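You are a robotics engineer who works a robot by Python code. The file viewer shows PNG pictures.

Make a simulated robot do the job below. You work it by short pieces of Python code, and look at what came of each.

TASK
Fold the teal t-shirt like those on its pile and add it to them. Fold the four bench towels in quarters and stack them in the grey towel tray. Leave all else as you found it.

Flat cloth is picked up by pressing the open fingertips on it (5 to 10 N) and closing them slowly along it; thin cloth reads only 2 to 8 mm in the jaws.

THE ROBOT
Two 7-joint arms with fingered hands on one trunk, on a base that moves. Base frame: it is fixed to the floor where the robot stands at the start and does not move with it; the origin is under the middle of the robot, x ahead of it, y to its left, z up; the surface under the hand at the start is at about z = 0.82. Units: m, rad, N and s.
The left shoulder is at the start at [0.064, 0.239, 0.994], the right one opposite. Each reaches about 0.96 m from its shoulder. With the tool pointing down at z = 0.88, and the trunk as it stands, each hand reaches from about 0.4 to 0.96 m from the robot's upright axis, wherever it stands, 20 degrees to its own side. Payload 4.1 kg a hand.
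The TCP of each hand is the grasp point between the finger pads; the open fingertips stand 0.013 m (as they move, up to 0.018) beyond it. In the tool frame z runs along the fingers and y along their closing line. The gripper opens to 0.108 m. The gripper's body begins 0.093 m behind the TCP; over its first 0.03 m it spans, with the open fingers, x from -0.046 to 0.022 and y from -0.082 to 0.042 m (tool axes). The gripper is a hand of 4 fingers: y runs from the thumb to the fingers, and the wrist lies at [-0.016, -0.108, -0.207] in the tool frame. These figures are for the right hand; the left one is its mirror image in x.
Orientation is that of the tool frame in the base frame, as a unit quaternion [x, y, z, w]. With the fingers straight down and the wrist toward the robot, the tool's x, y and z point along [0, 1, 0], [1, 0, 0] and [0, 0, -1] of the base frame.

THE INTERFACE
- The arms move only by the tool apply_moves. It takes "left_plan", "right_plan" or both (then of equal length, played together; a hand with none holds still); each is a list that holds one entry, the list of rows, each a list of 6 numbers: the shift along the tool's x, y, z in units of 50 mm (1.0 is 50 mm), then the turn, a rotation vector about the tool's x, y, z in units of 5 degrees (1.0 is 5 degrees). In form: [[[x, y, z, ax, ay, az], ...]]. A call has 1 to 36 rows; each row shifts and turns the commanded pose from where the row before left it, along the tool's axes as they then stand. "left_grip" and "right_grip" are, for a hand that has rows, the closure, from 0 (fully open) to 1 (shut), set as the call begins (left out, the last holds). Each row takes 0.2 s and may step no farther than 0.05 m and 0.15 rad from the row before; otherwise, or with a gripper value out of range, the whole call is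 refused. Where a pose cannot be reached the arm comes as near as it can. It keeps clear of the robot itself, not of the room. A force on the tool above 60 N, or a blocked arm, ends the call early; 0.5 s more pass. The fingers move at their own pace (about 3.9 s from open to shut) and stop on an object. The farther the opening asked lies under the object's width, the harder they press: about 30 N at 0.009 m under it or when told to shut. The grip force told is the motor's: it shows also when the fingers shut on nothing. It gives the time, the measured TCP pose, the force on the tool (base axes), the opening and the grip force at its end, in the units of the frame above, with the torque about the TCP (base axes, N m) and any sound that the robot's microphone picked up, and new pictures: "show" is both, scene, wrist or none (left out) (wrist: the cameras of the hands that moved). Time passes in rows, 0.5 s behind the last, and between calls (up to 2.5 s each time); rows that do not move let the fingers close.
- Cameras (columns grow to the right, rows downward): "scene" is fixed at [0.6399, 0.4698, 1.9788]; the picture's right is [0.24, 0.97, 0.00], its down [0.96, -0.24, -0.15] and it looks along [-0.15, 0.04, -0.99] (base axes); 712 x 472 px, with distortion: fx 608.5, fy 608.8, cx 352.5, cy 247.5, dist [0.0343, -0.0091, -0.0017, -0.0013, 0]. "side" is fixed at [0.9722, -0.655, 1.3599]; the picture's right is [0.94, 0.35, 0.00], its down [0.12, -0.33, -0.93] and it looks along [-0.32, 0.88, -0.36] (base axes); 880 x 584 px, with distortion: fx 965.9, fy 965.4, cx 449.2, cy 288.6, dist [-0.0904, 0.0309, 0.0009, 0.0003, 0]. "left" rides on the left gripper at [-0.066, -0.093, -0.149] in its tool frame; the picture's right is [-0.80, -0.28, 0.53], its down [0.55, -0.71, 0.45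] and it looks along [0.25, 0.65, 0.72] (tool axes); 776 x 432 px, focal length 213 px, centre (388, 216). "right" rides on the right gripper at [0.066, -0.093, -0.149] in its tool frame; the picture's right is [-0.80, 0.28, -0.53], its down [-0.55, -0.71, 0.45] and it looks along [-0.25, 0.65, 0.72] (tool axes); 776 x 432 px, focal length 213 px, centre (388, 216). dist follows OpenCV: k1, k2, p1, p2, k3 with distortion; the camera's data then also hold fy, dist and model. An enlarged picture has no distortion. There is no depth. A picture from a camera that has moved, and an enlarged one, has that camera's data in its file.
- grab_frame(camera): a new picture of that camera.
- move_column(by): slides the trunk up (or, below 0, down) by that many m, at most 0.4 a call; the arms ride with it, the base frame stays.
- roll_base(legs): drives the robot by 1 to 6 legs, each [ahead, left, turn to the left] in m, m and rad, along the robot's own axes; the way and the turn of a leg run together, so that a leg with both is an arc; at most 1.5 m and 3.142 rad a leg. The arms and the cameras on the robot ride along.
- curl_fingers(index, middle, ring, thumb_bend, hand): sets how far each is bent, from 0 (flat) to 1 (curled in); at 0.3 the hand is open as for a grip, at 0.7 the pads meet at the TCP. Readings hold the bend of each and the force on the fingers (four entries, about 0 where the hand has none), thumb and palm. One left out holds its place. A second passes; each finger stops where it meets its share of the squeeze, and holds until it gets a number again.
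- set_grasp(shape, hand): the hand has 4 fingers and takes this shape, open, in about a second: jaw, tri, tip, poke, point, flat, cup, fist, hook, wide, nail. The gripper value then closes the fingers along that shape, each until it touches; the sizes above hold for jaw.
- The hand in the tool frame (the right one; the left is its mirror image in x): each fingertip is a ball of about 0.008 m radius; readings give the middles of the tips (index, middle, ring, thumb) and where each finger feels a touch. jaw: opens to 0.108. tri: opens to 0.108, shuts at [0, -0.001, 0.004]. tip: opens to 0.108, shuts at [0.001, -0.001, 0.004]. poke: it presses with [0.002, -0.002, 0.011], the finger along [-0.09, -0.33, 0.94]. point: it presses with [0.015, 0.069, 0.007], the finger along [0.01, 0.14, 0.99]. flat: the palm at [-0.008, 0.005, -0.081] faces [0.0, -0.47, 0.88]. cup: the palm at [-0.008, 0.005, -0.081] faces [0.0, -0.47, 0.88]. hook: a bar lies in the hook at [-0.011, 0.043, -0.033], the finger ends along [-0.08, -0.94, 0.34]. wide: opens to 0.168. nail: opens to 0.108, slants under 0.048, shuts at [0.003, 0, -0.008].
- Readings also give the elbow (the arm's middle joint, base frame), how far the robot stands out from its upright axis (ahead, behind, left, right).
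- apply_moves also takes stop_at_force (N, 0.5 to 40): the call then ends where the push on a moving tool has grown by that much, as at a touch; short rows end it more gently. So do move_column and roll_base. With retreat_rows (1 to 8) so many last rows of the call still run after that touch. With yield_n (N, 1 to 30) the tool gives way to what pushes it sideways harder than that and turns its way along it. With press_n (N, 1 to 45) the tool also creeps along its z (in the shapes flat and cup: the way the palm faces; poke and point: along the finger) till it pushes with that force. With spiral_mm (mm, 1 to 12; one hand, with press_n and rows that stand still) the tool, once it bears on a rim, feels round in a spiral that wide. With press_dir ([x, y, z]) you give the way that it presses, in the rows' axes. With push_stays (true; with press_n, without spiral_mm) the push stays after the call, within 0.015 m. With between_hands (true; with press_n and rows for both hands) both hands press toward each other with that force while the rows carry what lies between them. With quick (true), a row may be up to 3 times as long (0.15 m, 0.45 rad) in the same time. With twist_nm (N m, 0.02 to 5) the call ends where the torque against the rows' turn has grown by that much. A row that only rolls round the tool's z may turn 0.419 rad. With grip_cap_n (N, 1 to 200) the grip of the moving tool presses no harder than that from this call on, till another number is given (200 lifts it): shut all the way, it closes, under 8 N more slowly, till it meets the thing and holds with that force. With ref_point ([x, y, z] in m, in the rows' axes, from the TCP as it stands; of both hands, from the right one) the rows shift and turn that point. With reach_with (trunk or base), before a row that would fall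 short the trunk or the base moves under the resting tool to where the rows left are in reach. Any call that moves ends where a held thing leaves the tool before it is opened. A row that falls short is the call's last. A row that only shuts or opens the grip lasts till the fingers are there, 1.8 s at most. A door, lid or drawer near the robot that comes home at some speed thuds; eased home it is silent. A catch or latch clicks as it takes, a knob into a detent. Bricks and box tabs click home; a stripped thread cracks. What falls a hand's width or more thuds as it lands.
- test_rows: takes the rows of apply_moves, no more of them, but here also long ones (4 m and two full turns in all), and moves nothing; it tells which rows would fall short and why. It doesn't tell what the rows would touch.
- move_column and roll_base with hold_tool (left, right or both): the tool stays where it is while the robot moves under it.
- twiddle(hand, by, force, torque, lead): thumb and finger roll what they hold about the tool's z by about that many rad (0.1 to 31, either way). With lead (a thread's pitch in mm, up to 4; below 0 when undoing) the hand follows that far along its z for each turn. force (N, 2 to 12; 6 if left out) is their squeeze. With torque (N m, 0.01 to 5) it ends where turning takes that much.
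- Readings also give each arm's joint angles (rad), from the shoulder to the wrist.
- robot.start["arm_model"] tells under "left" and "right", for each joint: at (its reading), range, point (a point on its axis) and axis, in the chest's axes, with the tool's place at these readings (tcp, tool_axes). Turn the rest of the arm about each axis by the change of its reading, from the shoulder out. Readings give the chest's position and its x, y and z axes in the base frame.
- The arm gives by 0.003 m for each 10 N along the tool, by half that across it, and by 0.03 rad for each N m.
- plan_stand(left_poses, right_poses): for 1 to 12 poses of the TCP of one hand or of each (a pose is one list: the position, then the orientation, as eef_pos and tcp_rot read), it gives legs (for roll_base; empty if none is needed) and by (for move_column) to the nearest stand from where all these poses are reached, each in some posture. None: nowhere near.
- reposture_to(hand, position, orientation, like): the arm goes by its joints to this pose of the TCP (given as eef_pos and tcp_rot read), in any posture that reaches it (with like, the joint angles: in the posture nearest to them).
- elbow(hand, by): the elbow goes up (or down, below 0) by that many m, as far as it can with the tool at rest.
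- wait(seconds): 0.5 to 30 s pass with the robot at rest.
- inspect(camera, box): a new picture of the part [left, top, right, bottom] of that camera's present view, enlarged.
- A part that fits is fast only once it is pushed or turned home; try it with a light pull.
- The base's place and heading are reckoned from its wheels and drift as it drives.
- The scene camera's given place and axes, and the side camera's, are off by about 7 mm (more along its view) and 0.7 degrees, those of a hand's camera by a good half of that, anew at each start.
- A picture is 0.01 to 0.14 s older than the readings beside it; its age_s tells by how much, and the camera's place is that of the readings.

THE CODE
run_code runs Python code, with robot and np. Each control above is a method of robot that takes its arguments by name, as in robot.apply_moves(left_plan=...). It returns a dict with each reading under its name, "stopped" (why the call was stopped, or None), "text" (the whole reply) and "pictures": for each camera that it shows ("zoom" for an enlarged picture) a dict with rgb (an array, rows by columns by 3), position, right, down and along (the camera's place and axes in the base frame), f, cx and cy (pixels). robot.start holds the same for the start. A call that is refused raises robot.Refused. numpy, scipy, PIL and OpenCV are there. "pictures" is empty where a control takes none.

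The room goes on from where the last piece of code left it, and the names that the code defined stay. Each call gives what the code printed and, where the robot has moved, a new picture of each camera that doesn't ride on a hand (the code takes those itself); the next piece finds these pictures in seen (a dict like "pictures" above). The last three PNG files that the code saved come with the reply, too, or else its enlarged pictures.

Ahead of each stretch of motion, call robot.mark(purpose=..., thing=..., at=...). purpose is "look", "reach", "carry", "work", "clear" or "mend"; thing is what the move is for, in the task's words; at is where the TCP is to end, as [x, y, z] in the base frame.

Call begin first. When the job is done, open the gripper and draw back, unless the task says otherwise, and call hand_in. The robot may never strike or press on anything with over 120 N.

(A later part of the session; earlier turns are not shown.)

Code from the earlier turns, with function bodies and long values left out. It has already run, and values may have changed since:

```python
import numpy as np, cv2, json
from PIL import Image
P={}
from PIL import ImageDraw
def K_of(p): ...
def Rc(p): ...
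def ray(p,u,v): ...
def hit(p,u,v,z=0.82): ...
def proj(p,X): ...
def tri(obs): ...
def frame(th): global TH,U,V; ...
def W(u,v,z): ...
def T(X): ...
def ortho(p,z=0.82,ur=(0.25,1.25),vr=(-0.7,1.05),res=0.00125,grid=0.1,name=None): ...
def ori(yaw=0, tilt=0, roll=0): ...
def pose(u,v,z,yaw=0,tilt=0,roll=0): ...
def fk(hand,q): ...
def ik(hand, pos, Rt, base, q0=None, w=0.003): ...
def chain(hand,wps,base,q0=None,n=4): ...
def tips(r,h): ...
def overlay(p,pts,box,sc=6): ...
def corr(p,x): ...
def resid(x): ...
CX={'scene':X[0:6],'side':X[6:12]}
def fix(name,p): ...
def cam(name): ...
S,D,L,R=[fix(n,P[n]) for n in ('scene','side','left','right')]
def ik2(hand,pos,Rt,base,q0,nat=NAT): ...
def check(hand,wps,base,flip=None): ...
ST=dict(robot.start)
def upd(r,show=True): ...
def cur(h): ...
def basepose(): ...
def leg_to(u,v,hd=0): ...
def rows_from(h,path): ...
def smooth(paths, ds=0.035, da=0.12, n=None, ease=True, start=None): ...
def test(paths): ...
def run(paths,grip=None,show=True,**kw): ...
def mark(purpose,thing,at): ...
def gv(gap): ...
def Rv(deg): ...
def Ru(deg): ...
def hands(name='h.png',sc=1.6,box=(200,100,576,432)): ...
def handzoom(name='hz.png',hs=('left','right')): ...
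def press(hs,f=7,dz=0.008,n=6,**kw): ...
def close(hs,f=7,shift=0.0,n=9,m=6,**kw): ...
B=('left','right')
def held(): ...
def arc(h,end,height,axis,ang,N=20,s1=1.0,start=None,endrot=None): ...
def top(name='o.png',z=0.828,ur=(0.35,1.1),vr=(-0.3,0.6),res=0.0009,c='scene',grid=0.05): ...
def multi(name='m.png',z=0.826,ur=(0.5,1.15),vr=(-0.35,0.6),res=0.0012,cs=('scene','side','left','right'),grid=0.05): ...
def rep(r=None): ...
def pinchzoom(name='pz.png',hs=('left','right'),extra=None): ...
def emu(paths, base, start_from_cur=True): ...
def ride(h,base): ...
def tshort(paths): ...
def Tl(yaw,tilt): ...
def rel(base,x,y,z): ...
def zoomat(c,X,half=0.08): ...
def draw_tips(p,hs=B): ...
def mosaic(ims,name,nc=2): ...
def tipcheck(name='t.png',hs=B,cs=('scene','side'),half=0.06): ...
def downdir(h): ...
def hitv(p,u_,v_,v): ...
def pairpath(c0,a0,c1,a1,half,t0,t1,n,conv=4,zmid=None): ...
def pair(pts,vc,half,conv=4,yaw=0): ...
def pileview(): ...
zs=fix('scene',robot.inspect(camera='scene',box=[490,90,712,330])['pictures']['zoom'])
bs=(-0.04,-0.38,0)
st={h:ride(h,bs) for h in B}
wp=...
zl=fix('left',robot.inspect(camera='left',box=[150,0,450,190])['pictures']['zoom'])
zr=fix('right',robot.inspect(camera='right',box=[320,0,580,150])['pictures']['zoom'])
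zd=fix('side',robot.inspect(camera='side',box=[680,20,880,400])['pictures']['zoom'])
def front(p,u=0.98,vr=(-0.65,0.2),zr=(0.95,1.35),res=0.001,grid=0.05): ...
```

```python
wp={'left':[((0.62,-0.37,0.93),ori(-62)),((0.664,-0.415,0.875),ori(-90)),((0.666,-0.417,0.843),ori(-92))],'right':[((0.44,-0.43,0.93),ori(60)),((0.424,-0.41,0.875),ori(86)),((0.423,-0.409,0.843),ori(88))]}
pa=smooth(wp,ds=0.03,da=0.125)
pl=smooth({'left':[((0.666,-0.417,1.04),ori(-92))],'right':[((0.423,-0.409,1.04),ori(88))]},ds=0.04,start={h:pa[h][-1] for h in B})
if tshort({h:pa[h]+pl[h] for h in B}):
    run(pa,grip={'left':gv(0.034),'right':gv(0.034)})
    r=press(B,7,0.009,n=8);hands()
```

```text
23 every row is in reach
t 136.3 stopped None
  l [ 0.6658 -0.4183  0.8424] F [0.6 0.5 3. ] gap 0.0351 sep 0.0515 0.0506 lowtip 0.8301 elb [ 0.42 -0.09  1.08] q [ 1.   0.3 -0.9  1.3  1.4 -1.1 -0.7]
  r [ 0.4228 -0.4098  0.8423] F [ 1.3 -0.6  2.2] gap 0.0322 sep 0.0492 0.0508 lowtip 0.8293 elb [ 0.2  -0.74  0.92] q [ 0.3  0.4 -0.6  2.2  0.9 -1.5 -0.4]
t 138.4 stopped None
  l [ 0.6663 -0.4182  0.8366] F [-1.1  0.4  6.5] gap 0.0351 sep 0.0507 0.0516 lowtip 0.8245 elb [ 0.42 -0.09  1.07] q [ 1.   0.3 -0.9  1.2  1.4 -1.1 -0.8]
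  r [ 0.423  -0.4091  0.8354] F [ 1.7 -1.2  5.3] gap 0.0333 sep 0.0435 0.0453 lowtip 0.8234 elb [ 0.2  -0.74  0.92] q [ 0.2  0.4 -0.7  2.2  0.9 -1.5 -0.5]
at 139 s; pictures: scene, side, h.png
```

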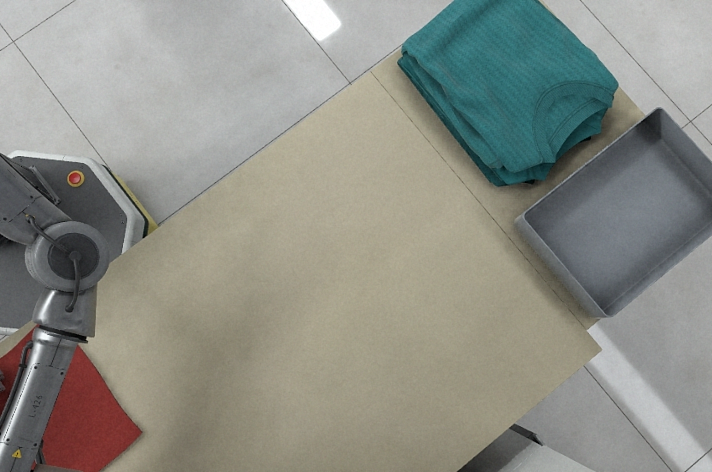

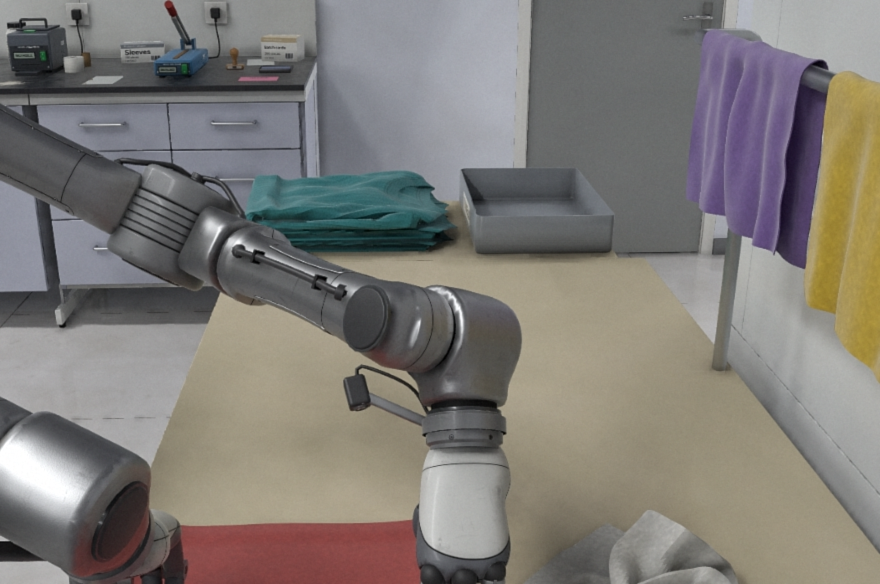

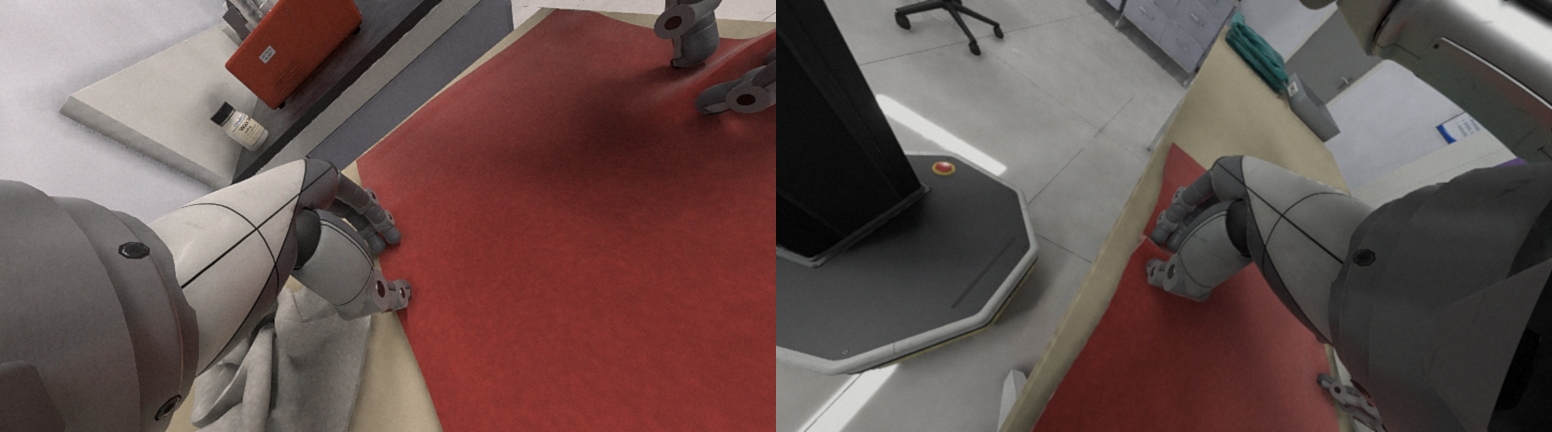

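```python
mark('work','red bench towel',(0.666,-0.417,1.05))
r=close(B,8,0.0,n=9,m=5);hands();handzoom()
```

```text
t 143.1 stopped None
  l [ 0.6656 -0.4184  0.8369] F [-1.6  0.3  8.4] gap 0.0 sep 0.0137 0.0145 lowtip 0.8237 elb [ 0.42 -0.09  1.07] q [ 1.   0.3 -0.9  1.2  1.4 -1.1 -0.8]
  r [ 0.4231 -0.4091  0.8349] F [ 2.6 -0.5  8.5] gap 0.0003 sep 0.0103 0.0119 lowtip 0.8224 elb [ 0.2  -0.74  0.92] q [ 0.2  0.4 -0.7  2.2  0.9 -1.5 -0.5]
at 143 s; pictures: scene, side, h.png, hz.png
```

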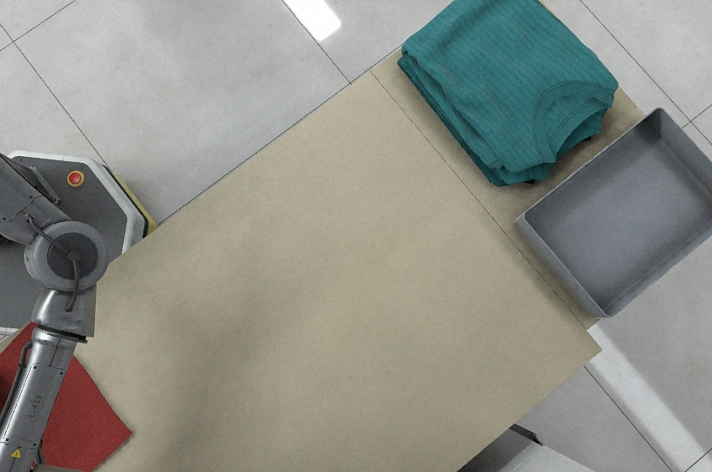

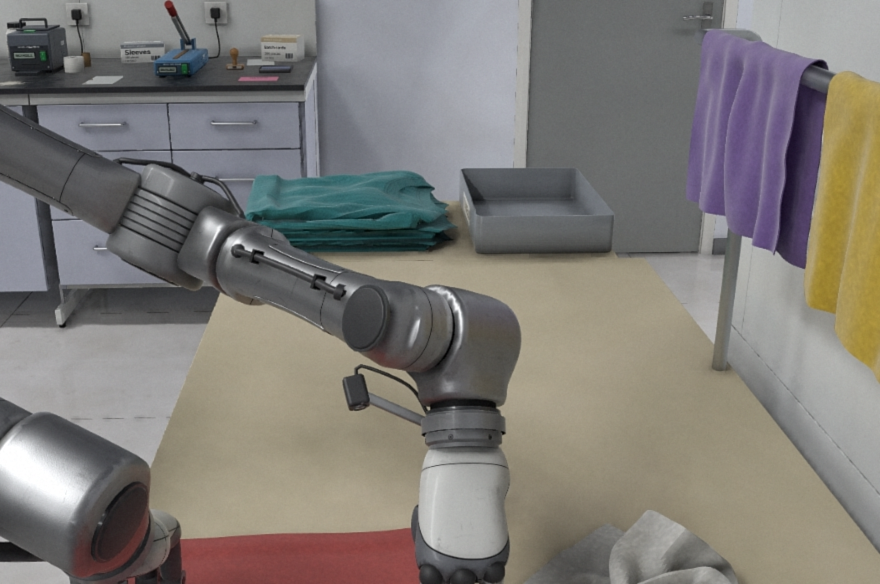

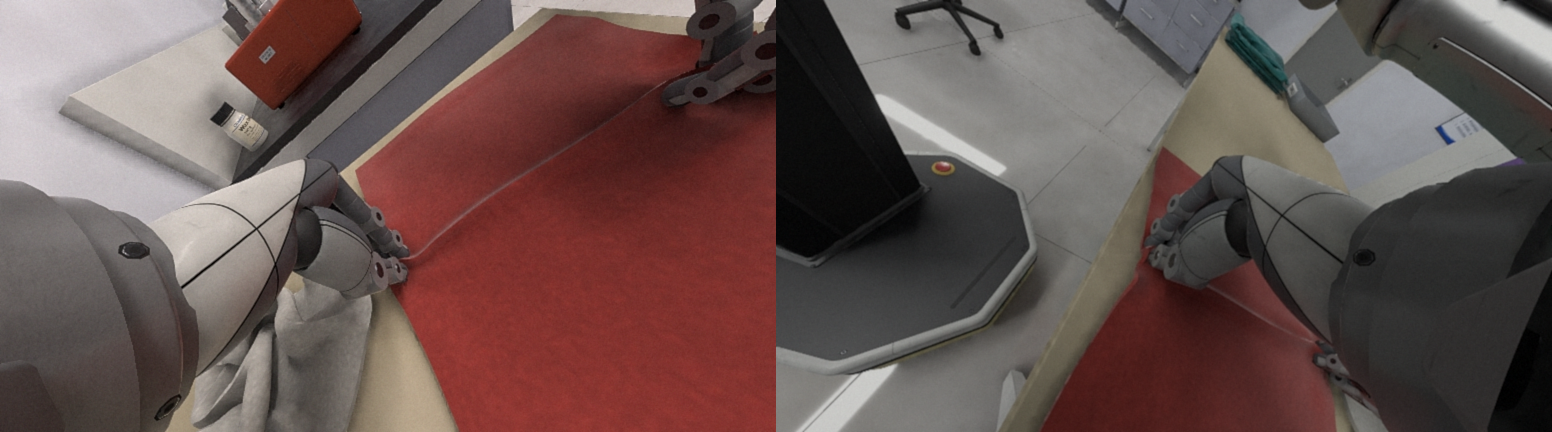

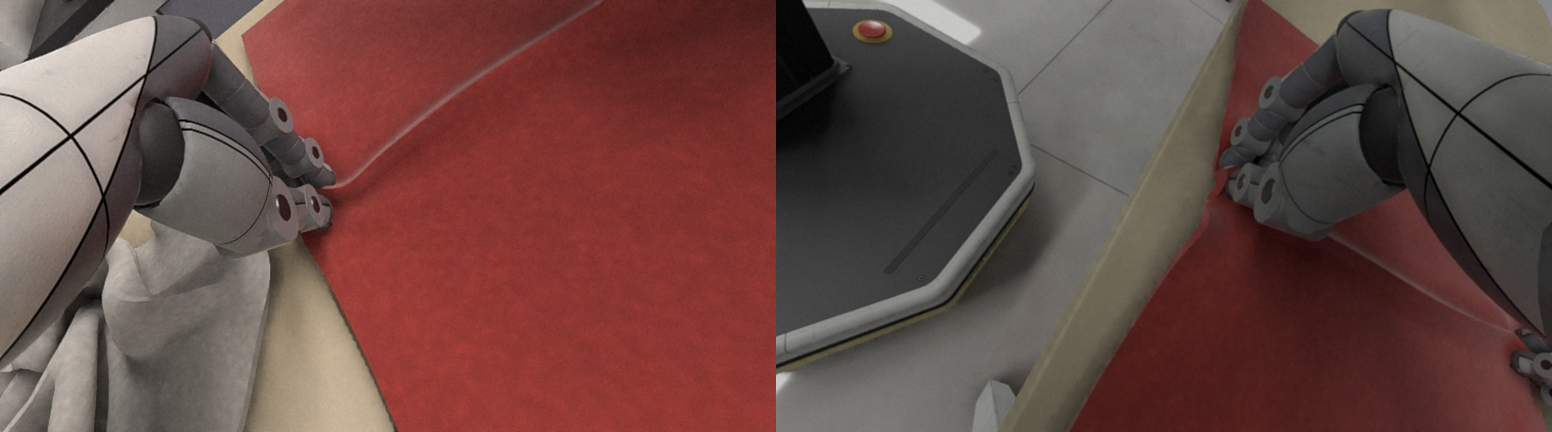

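```python
pa=smooth({'left':[((0.668,-0.416,0.92),ori(-91)),((0.669,-0.413,1.04),ori(-90))],'right':[((0.421,-0.41,0.92),ori(89)),((0.421,-0.413,1.04),ori(90))]},ds=0.028)
run(pa,show=False)
mark('carry','red bench towel',(0.86,0.42,0.85))
r=upd(robot.roll_base(legs=[leg_to(0.2,0.33,0)]));print(basepose())
hands();tipcheck()
Image.fromarray(robot.inspect(camera='side',box=[320,100,620,360])['pictures']['zoom']['rgb']).save('z.png')
```

```text
t 150.3 stopped None
  l [0.8597 0.2794 1.0375] F [-5.   0.1  2.7] gap 0.0 sep 0.0141 0.0145 lowtip 1.0249 elb [0.65 0.63 1.16] q [ 1.2  0.4 -0.8  1.5  1.5 -1.3 -0.4]
  r [0.6128 0.2794 1.0374] F [ 4.5 -0.5 -2.4] gap 0.0 sep 0.0103 0.0119 lowtip 1.0250 elb [ 0.53 -0.07  1.02] q [ 0.6  0.6 -0.5  2.5  1.3 -1.7 -0. ]
(np.float64(0.19618583937420633), np.float64(0.3304158083824654), np.float64(0.15070629305998745), 1.2597)
at 152 s; pictures: scene, side, h.png, t.png, z.png
```

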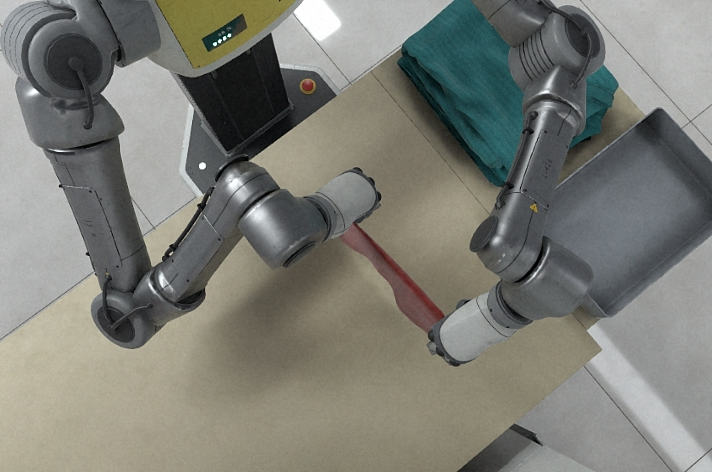

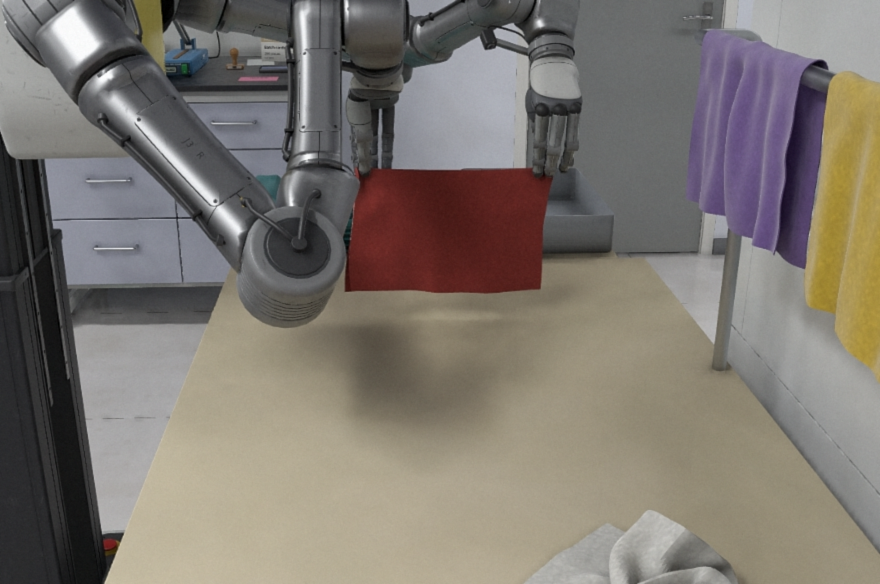

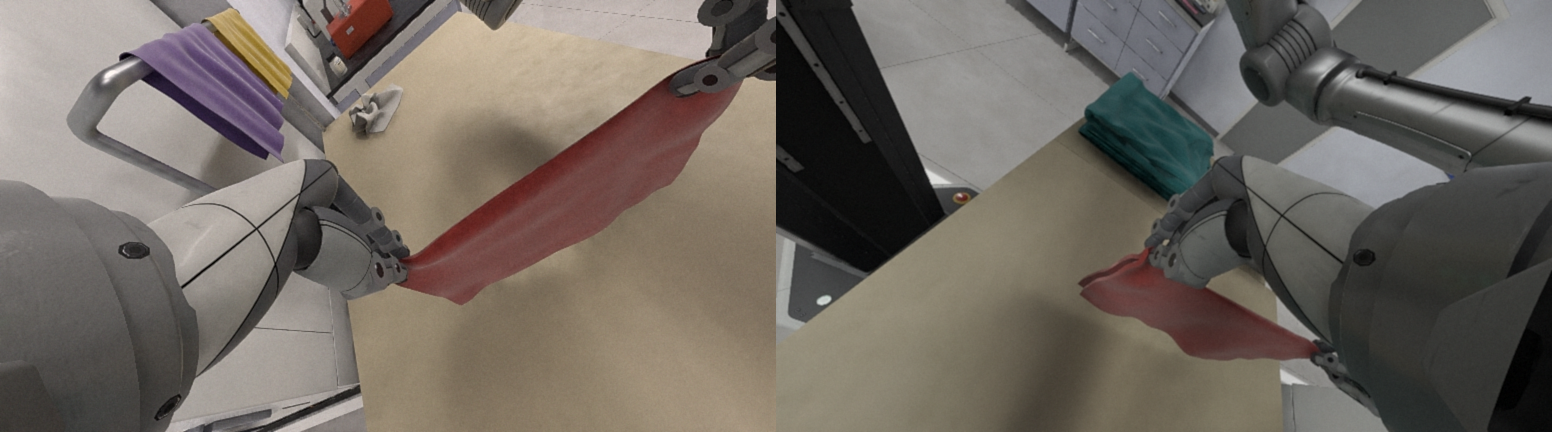

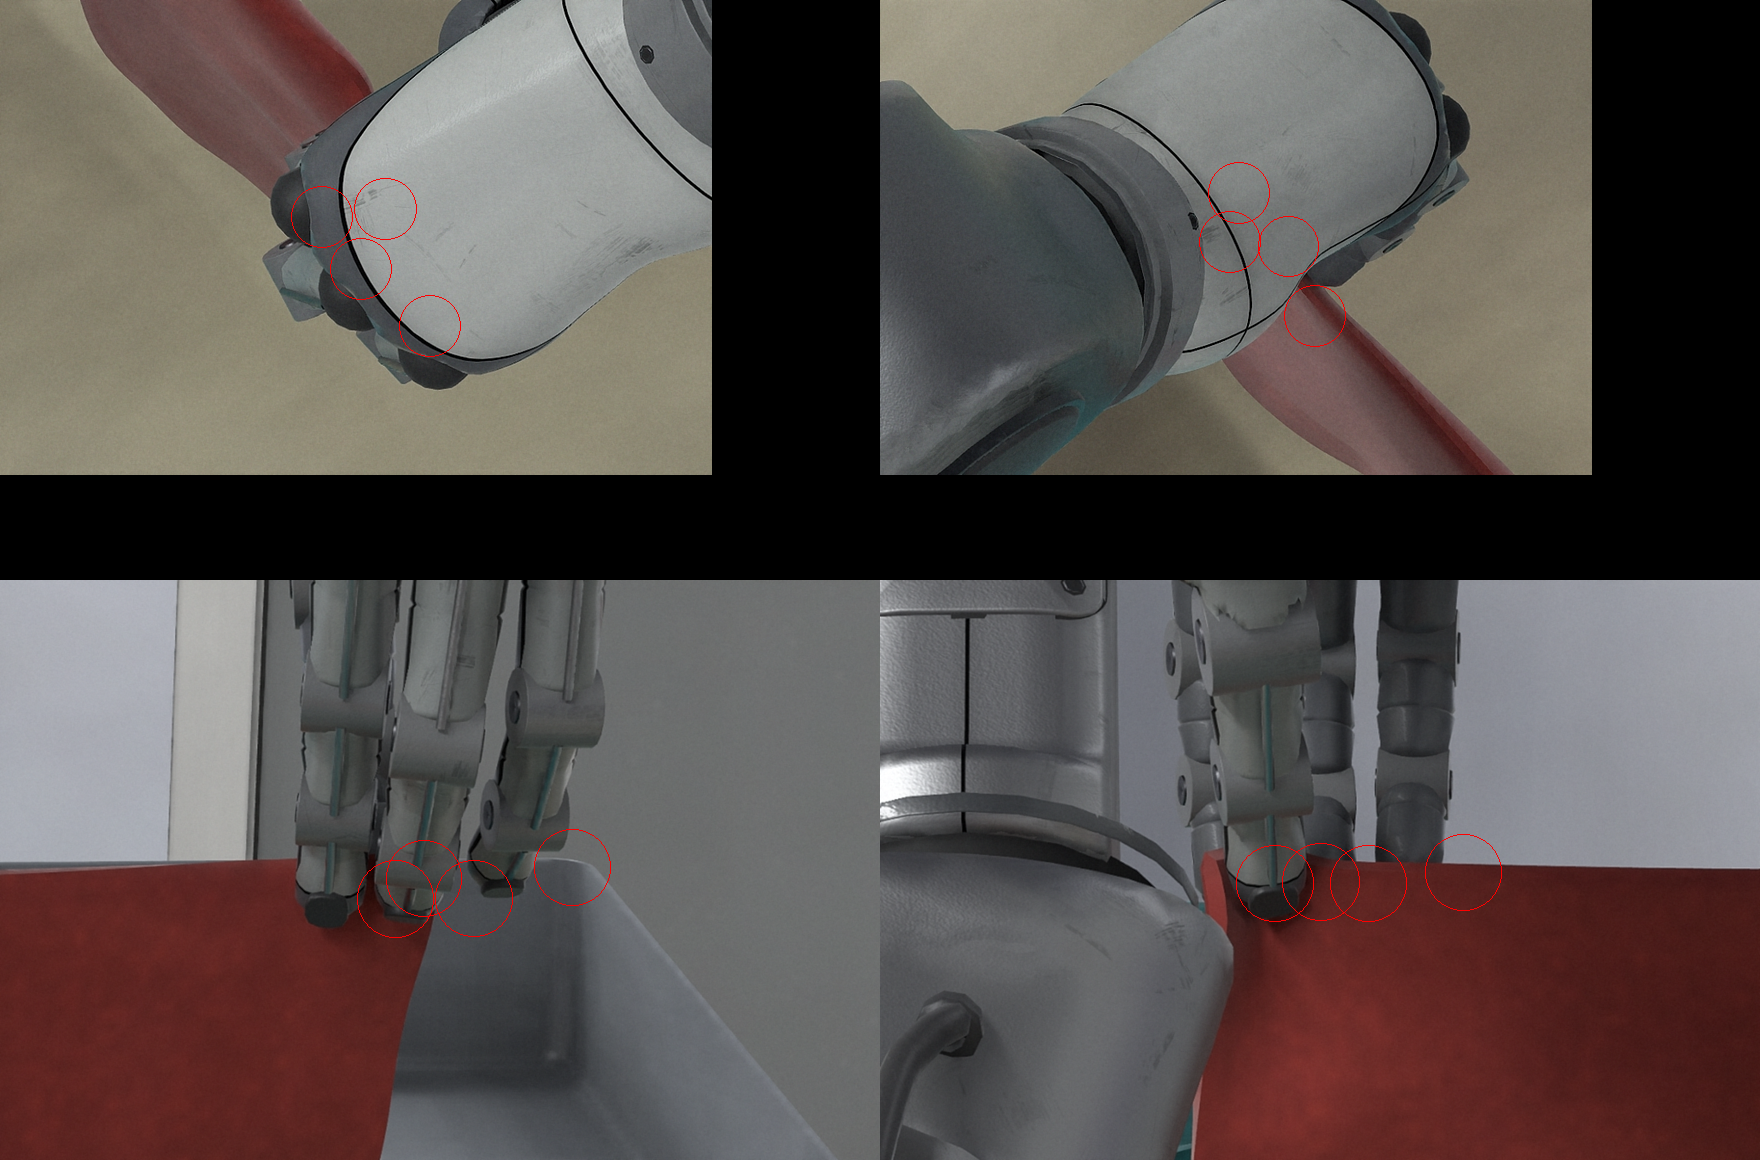

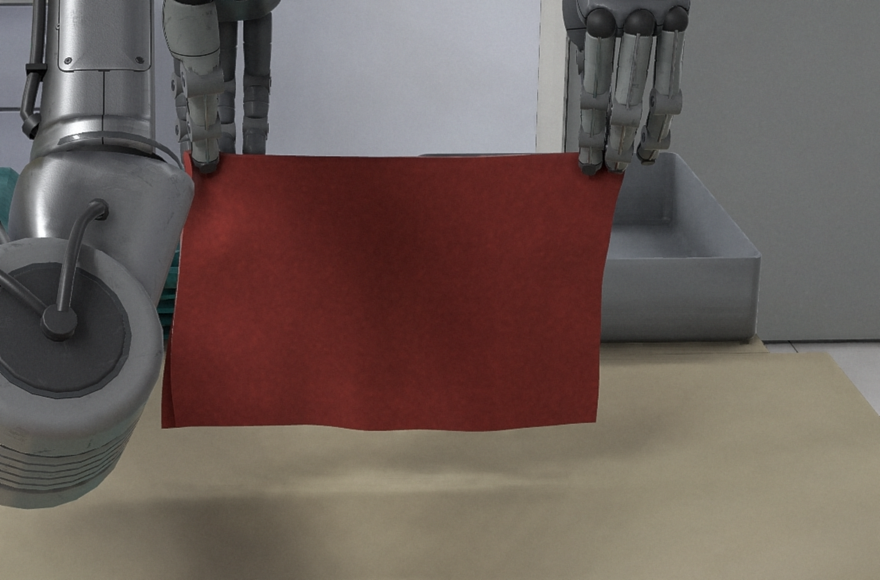

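```python
pts=[(0.215,1.022,0),(0.228,0.99,3),(0.283,0.955,10),(0.345,0.90,20),(0.395,0.844,28)]
wp={'left':[((0.858,v,z),Ru(-t)*ori(-90)) for v,z,t in pts],'right':[((0.6145,v,z),Ru(-t)*ori(90)) for v,z,t in pts]}
pa=smooth(wp,ds=0.02)
if tshort(pa):
    run(pa);top(z=0.826,ur=(0.5,1.0),vr=(0.1,0.6),res=0.0006);hands()
```

```text
19 every row is in reach
t 157.2 stopped None
  l [0.858  0.3952 0.8437] F [-2.9  0.6  3.6] gap 0.0 sep 0.0154 0.0145 lowtip 0.8275 elb [0.55 0.7  1.02] q [ 0.7  0.5 -0.5  1.3  1.8 -1.2 -1.2]
  r [0.6142 0.3957 0.8439] F [2.2 0.5 0. ] gap 0.0 sep 0.0114 0.0119 lowtip 0.8273 elb [0.55 0.07 1.  ] q [ 0.8  0.2 -1.2  2.   0.8 -1.7  0. ]
at 157 s; pictures: scene, side, o.png, h.png
```

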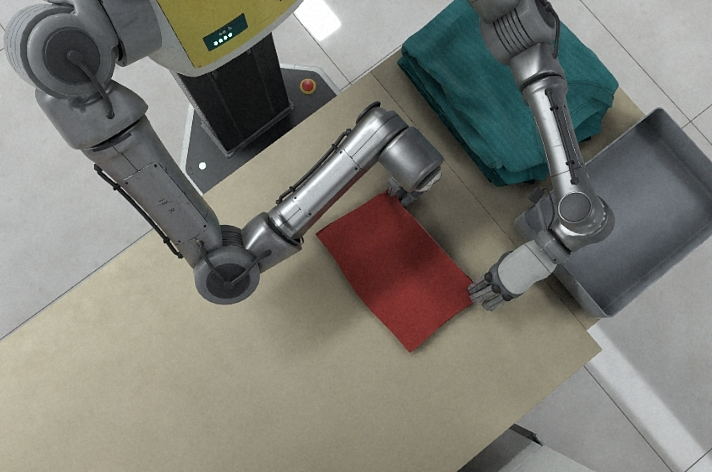

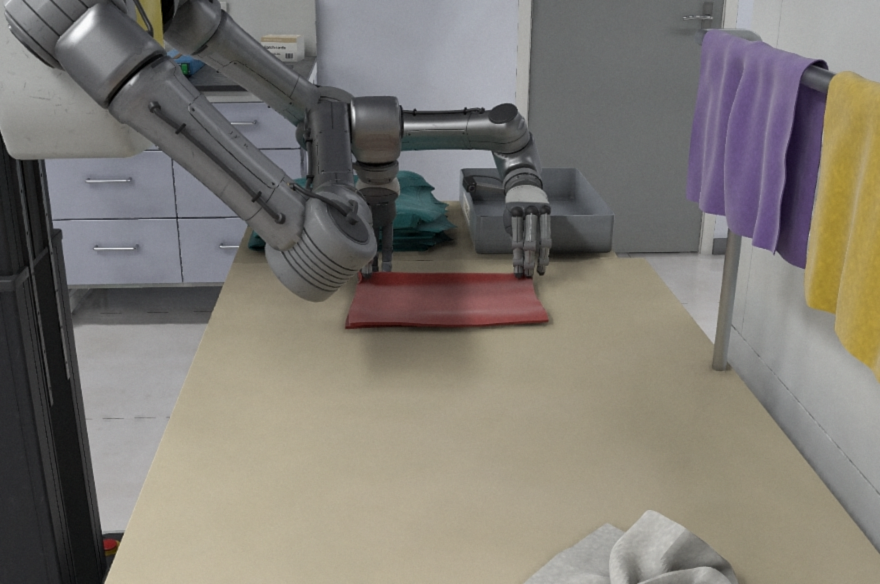

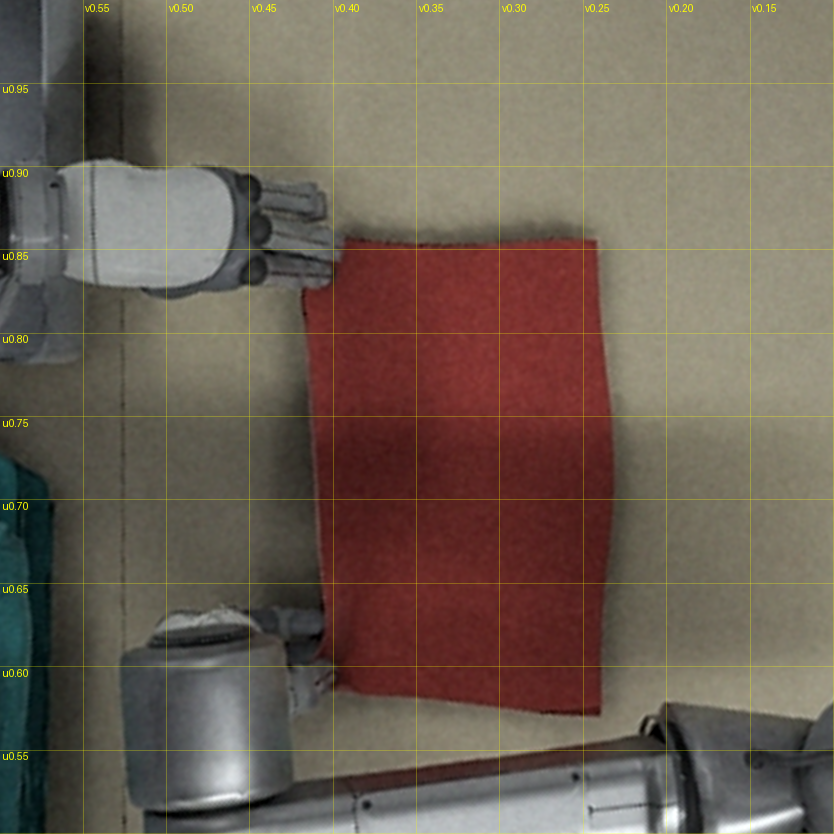

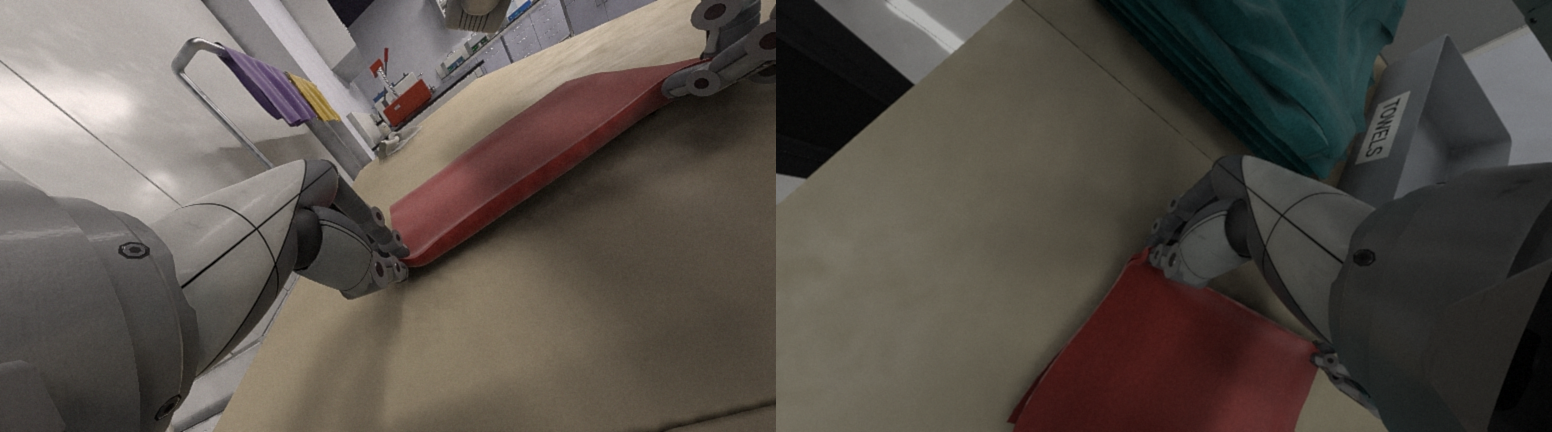

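```python
mark('clear','red bench towel',(0.80,0.42,0.93))
pa=smooth({'left':[((0.858,0.398,0.848),Ru(-25)*ori(-90))],'right':[((0.6145,0.398,0.848),Ru(-25)*ori(90))]},n=4,ease=False)
pb=smooth({'left':[((0.858,0.418,0.858),Ru(-12)*ori(-90)),((0.85,0.43,0.90),ori(-80)),((0.77,0.41,0.93),ori(-35)),((0.73,0.392,0.90),ori(-16))],
 'right':[((0.6145,0.418,0.858),Ru(-12)*ori(90)),((0.62,0.42,0.90),ori(80)),((0.68,0.27,0.93),ori(35)),((0.725,0.246,0.90),ori(16))]},ds=0.03,da=0.13,start={h:pa[h][-1] for h in B})
pa={h:pa[h]+pb[h] for h in B}
if tshort(pa):
    run(pa,grip={'left':gv(0.042),'right':gv(0.042)})
    ps=multi(z=0.827,ur=(0.5,1.1),vr=(0.1,0.7),res=0.0008,cs=('scene','side','left','right'));hands()
```

```text
19 every row is in reach
t 162.3 stopped None
  l [0.7296 0.3927 0.9002] F [-0.1  0.1  2.7] gap 0.0426 sep 0.0577 0.0573 lowtip 0.8876 elb [0.48 0.71 0.96] q [ 0.5  0.5 -0.9  2.2  0.2 -1.6  0.9]
  r [0.7246 0.2458 0.9006] F [-0.4  0.6  0.6] gap 0.0416 sep 0.0578 0.0593 lowtip 0.8876 elb [ 0.43 -0.02  0.93] q [ 0.4  0.4 -0.7  2.2  0.2 -1.7  0.7]
at 162 s; pictures: scene, side, m.png, h.png
```

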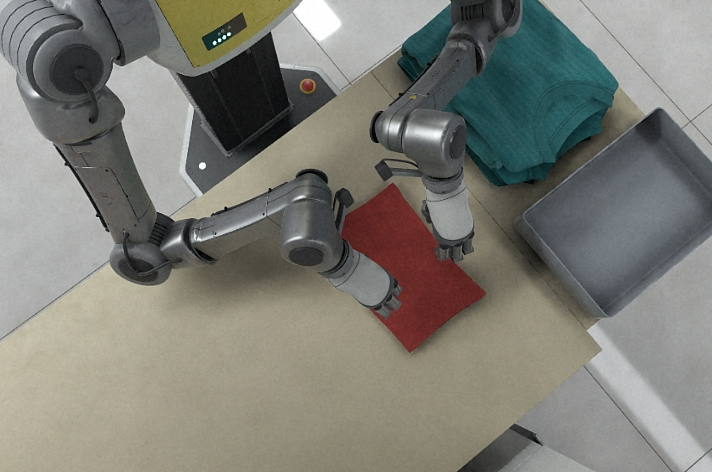

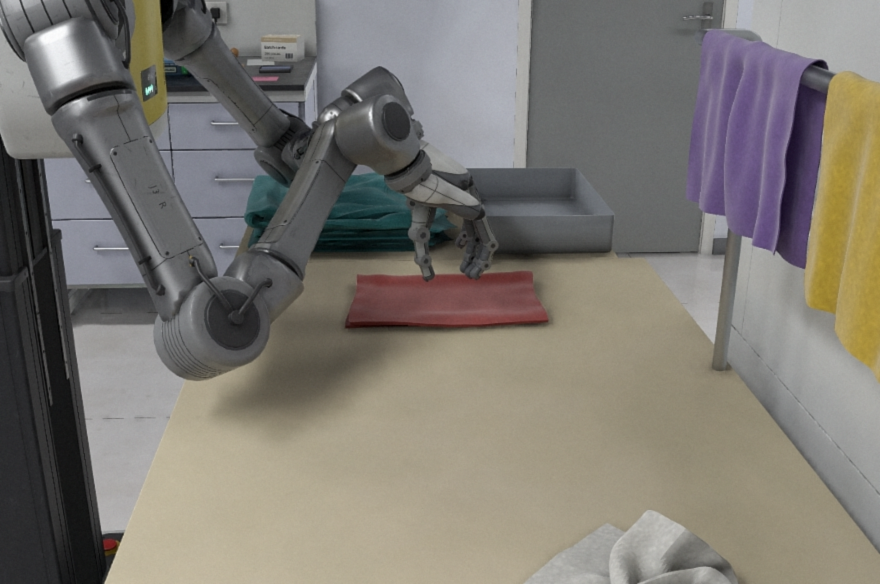

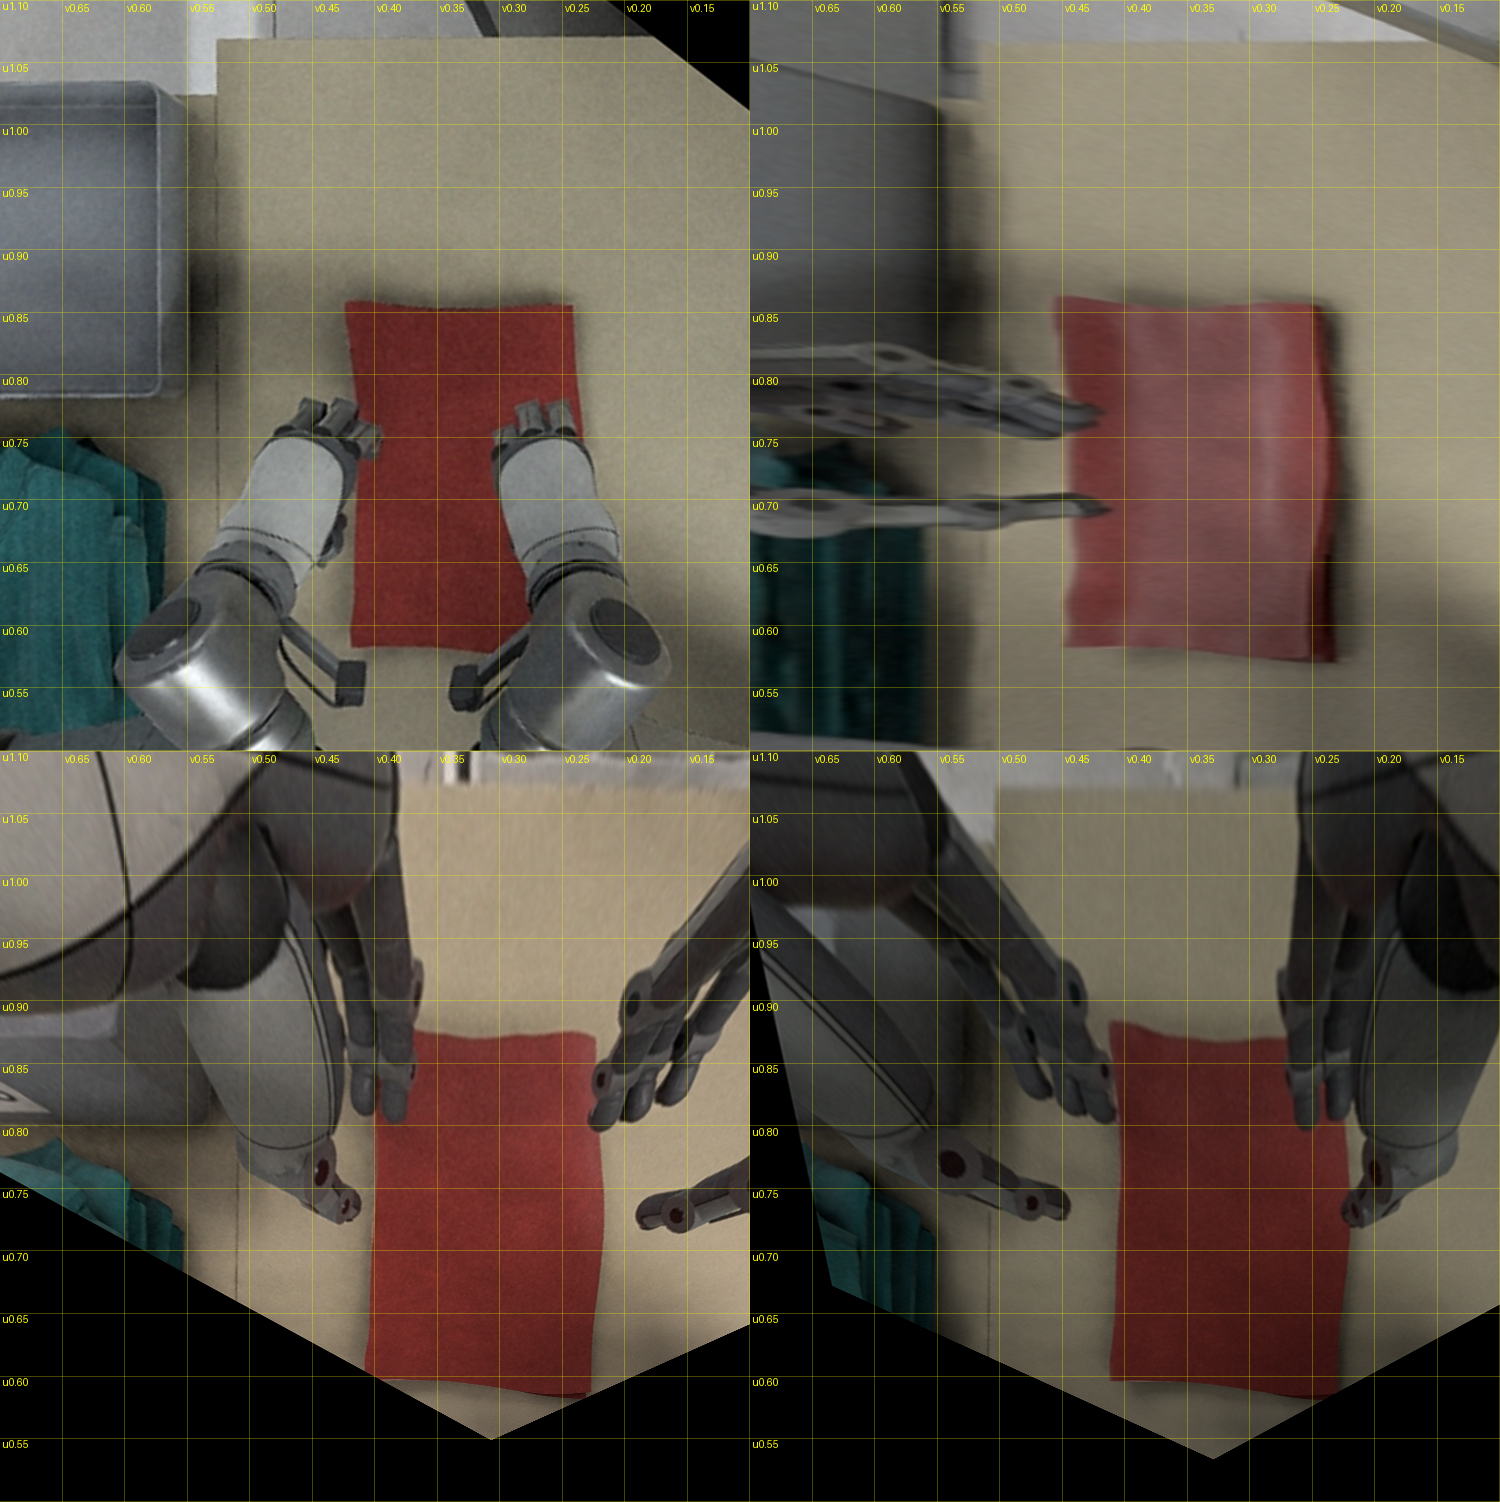

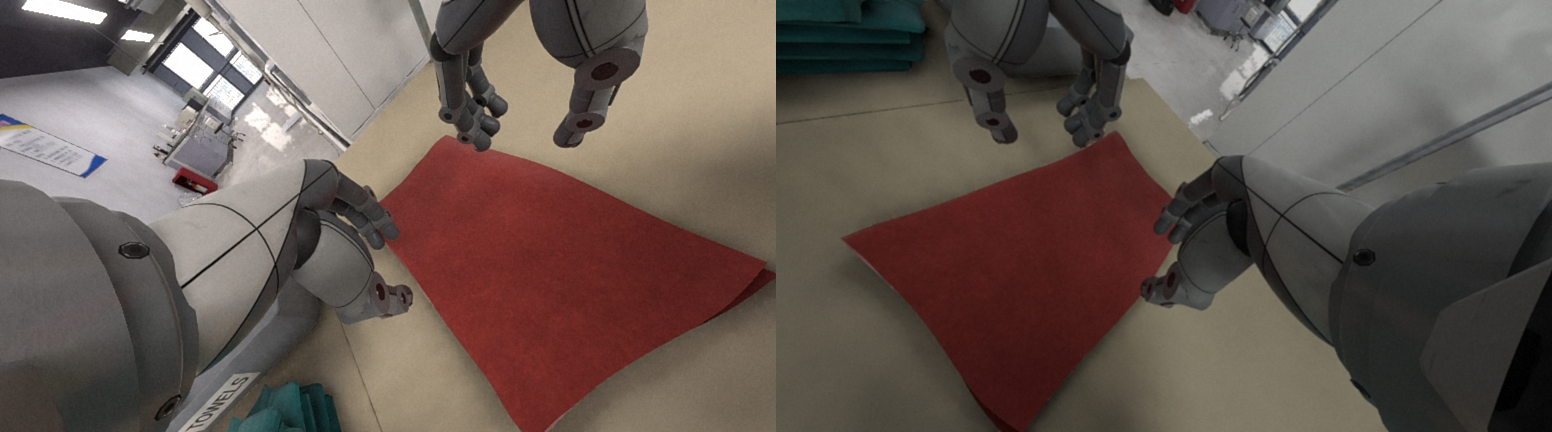

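```python
mark('reach','red bench towel',(0.733,0.385,0.838))
r=upd(robot.move_column(by=0.13,hold_tool='both'));print(basepose());pileview()
```

```text
t 164.9 stopped None
  l [0.7295 0.3925 0.8994] F [-0.3 -0.6  2.4] gap 0.0426 sep 0.0577 0.0573 lowtip 0.8868 elb [0.43 0.71 1.07] q [ 0.4  0.5 -1.   1.9  0.1 -1.3  0.9]
  r [0.7249 0.2457 0.8998] F [-0.2 -0.1 -0.1] gap 0.0416 sep 0.0578 0.0593 lowtip 0.8868 elb [ 0.38 -0.02  1.04] q [ 0.2  0.4 -0.8  1.9  0.  -1.3  0.7]
(np.float64(0.19609462736258912), np.float64(0.3304568006858496), np.float64(0.15070629305998745), 1.3886)
at 165 s; pictures: scene, side, z.png
```

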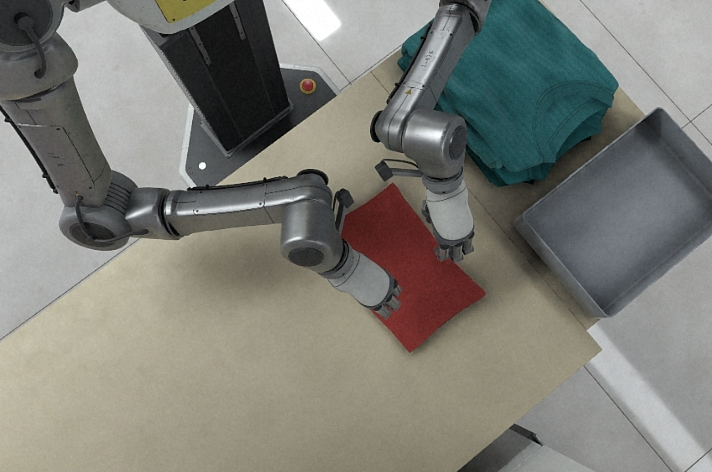

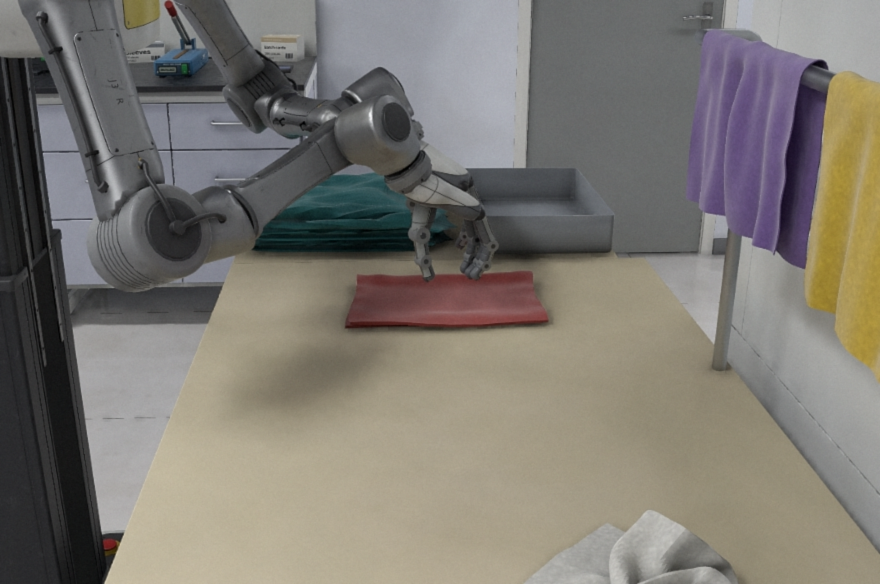

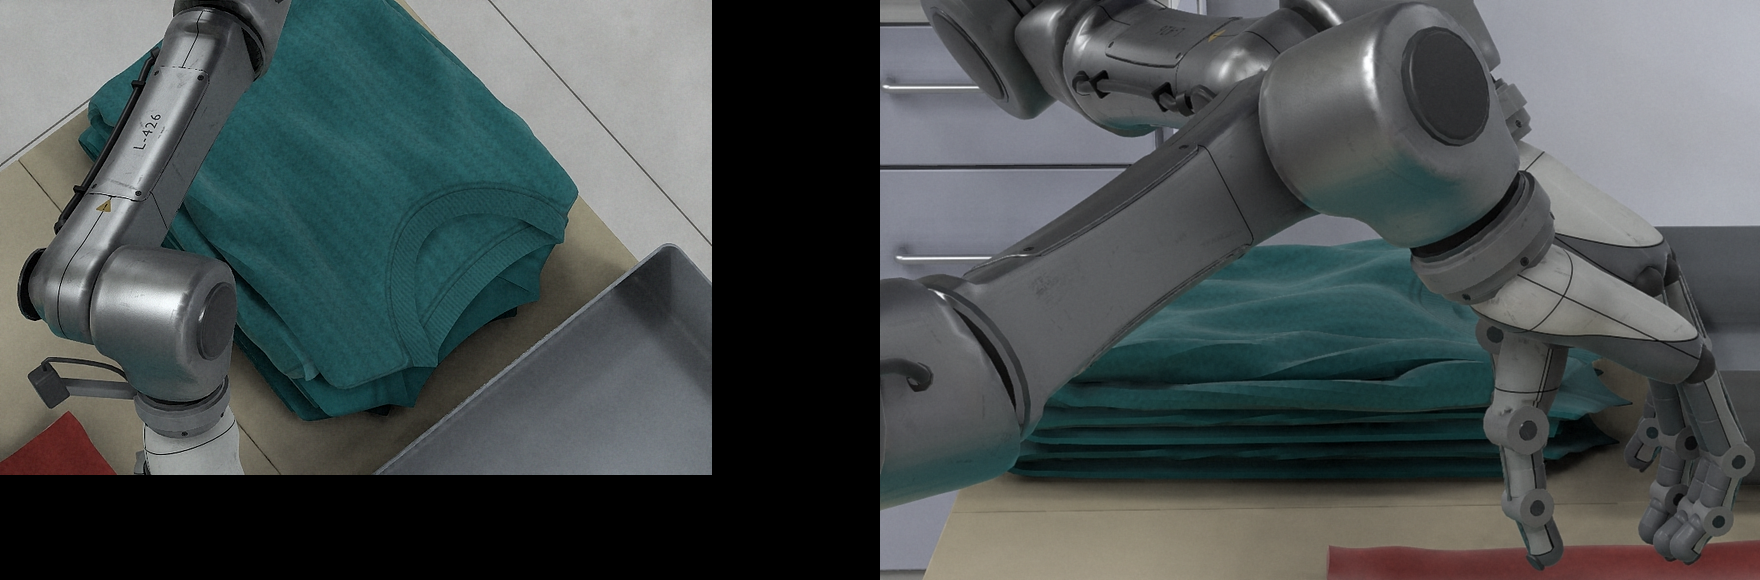

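```python
CX0={k:v.copy() for k,v in CX.items()}
def set_drift(du,dv):
    global DRT,S,D
    DRT=np.array([du,dv,0.])
    for k in CX0: CX[k]=CX0[k]+np.r_[0,0,0,W(du,dv,0)]
    S,D=fix('scene',P['scene']),fix('side',P['side'])
set_drift(0.013,-0.014)
pa=smooth({'left':[((0.734,0.381,0.865),ori(-14)),((0.734,0.380,0.846),ori(-14))],'right':[((0.729,0.240,0.865),ori(14)),((0.729,0.240,0.846),ori(14))]},ds=0.02)
if tshort(pa):
    run(pa,show=False)
    r=press(B,8,0.010,n=8)
    if max(tips(ST,h)[:,2].min()-0.008 for h in B)<0.8285:
        mark('work','red bench towel',(0.734,0.38,1.03))
        r=close(B,9,0.0,n=11,m=5)
    hands();Image.fromarray(robot.inspect(camera='side',box=[330,230,570,350])['pictures']['zoom']['rgb']).save('z.png')
```

```text
5 every row is in reach
t 168.9 stopped None
  l [0.7342 0.3799 0.8417] F [-0.9 -0.4  7.7] gap 0.0426 sep 0.0567 0.0573 lowtip 0.8291 elb [0.42 0.68 1.05] q [ 0.3  0.4 -1.   1.7 -0.  -1.1  1. ]
  r [0.7294 0.2404 0.838 ] F [-0.9 -0.1  8.9] gap 0.0411 sep 0.0575 0.0583 lowtip 0.8263 elb [ 0.36 -0.01  1.03] q [ 0.2  0.3 -0.8  1.8 -0.1 -1.1  0.7]
at 169 s; pictures: scene, side, h.png, z.png
```

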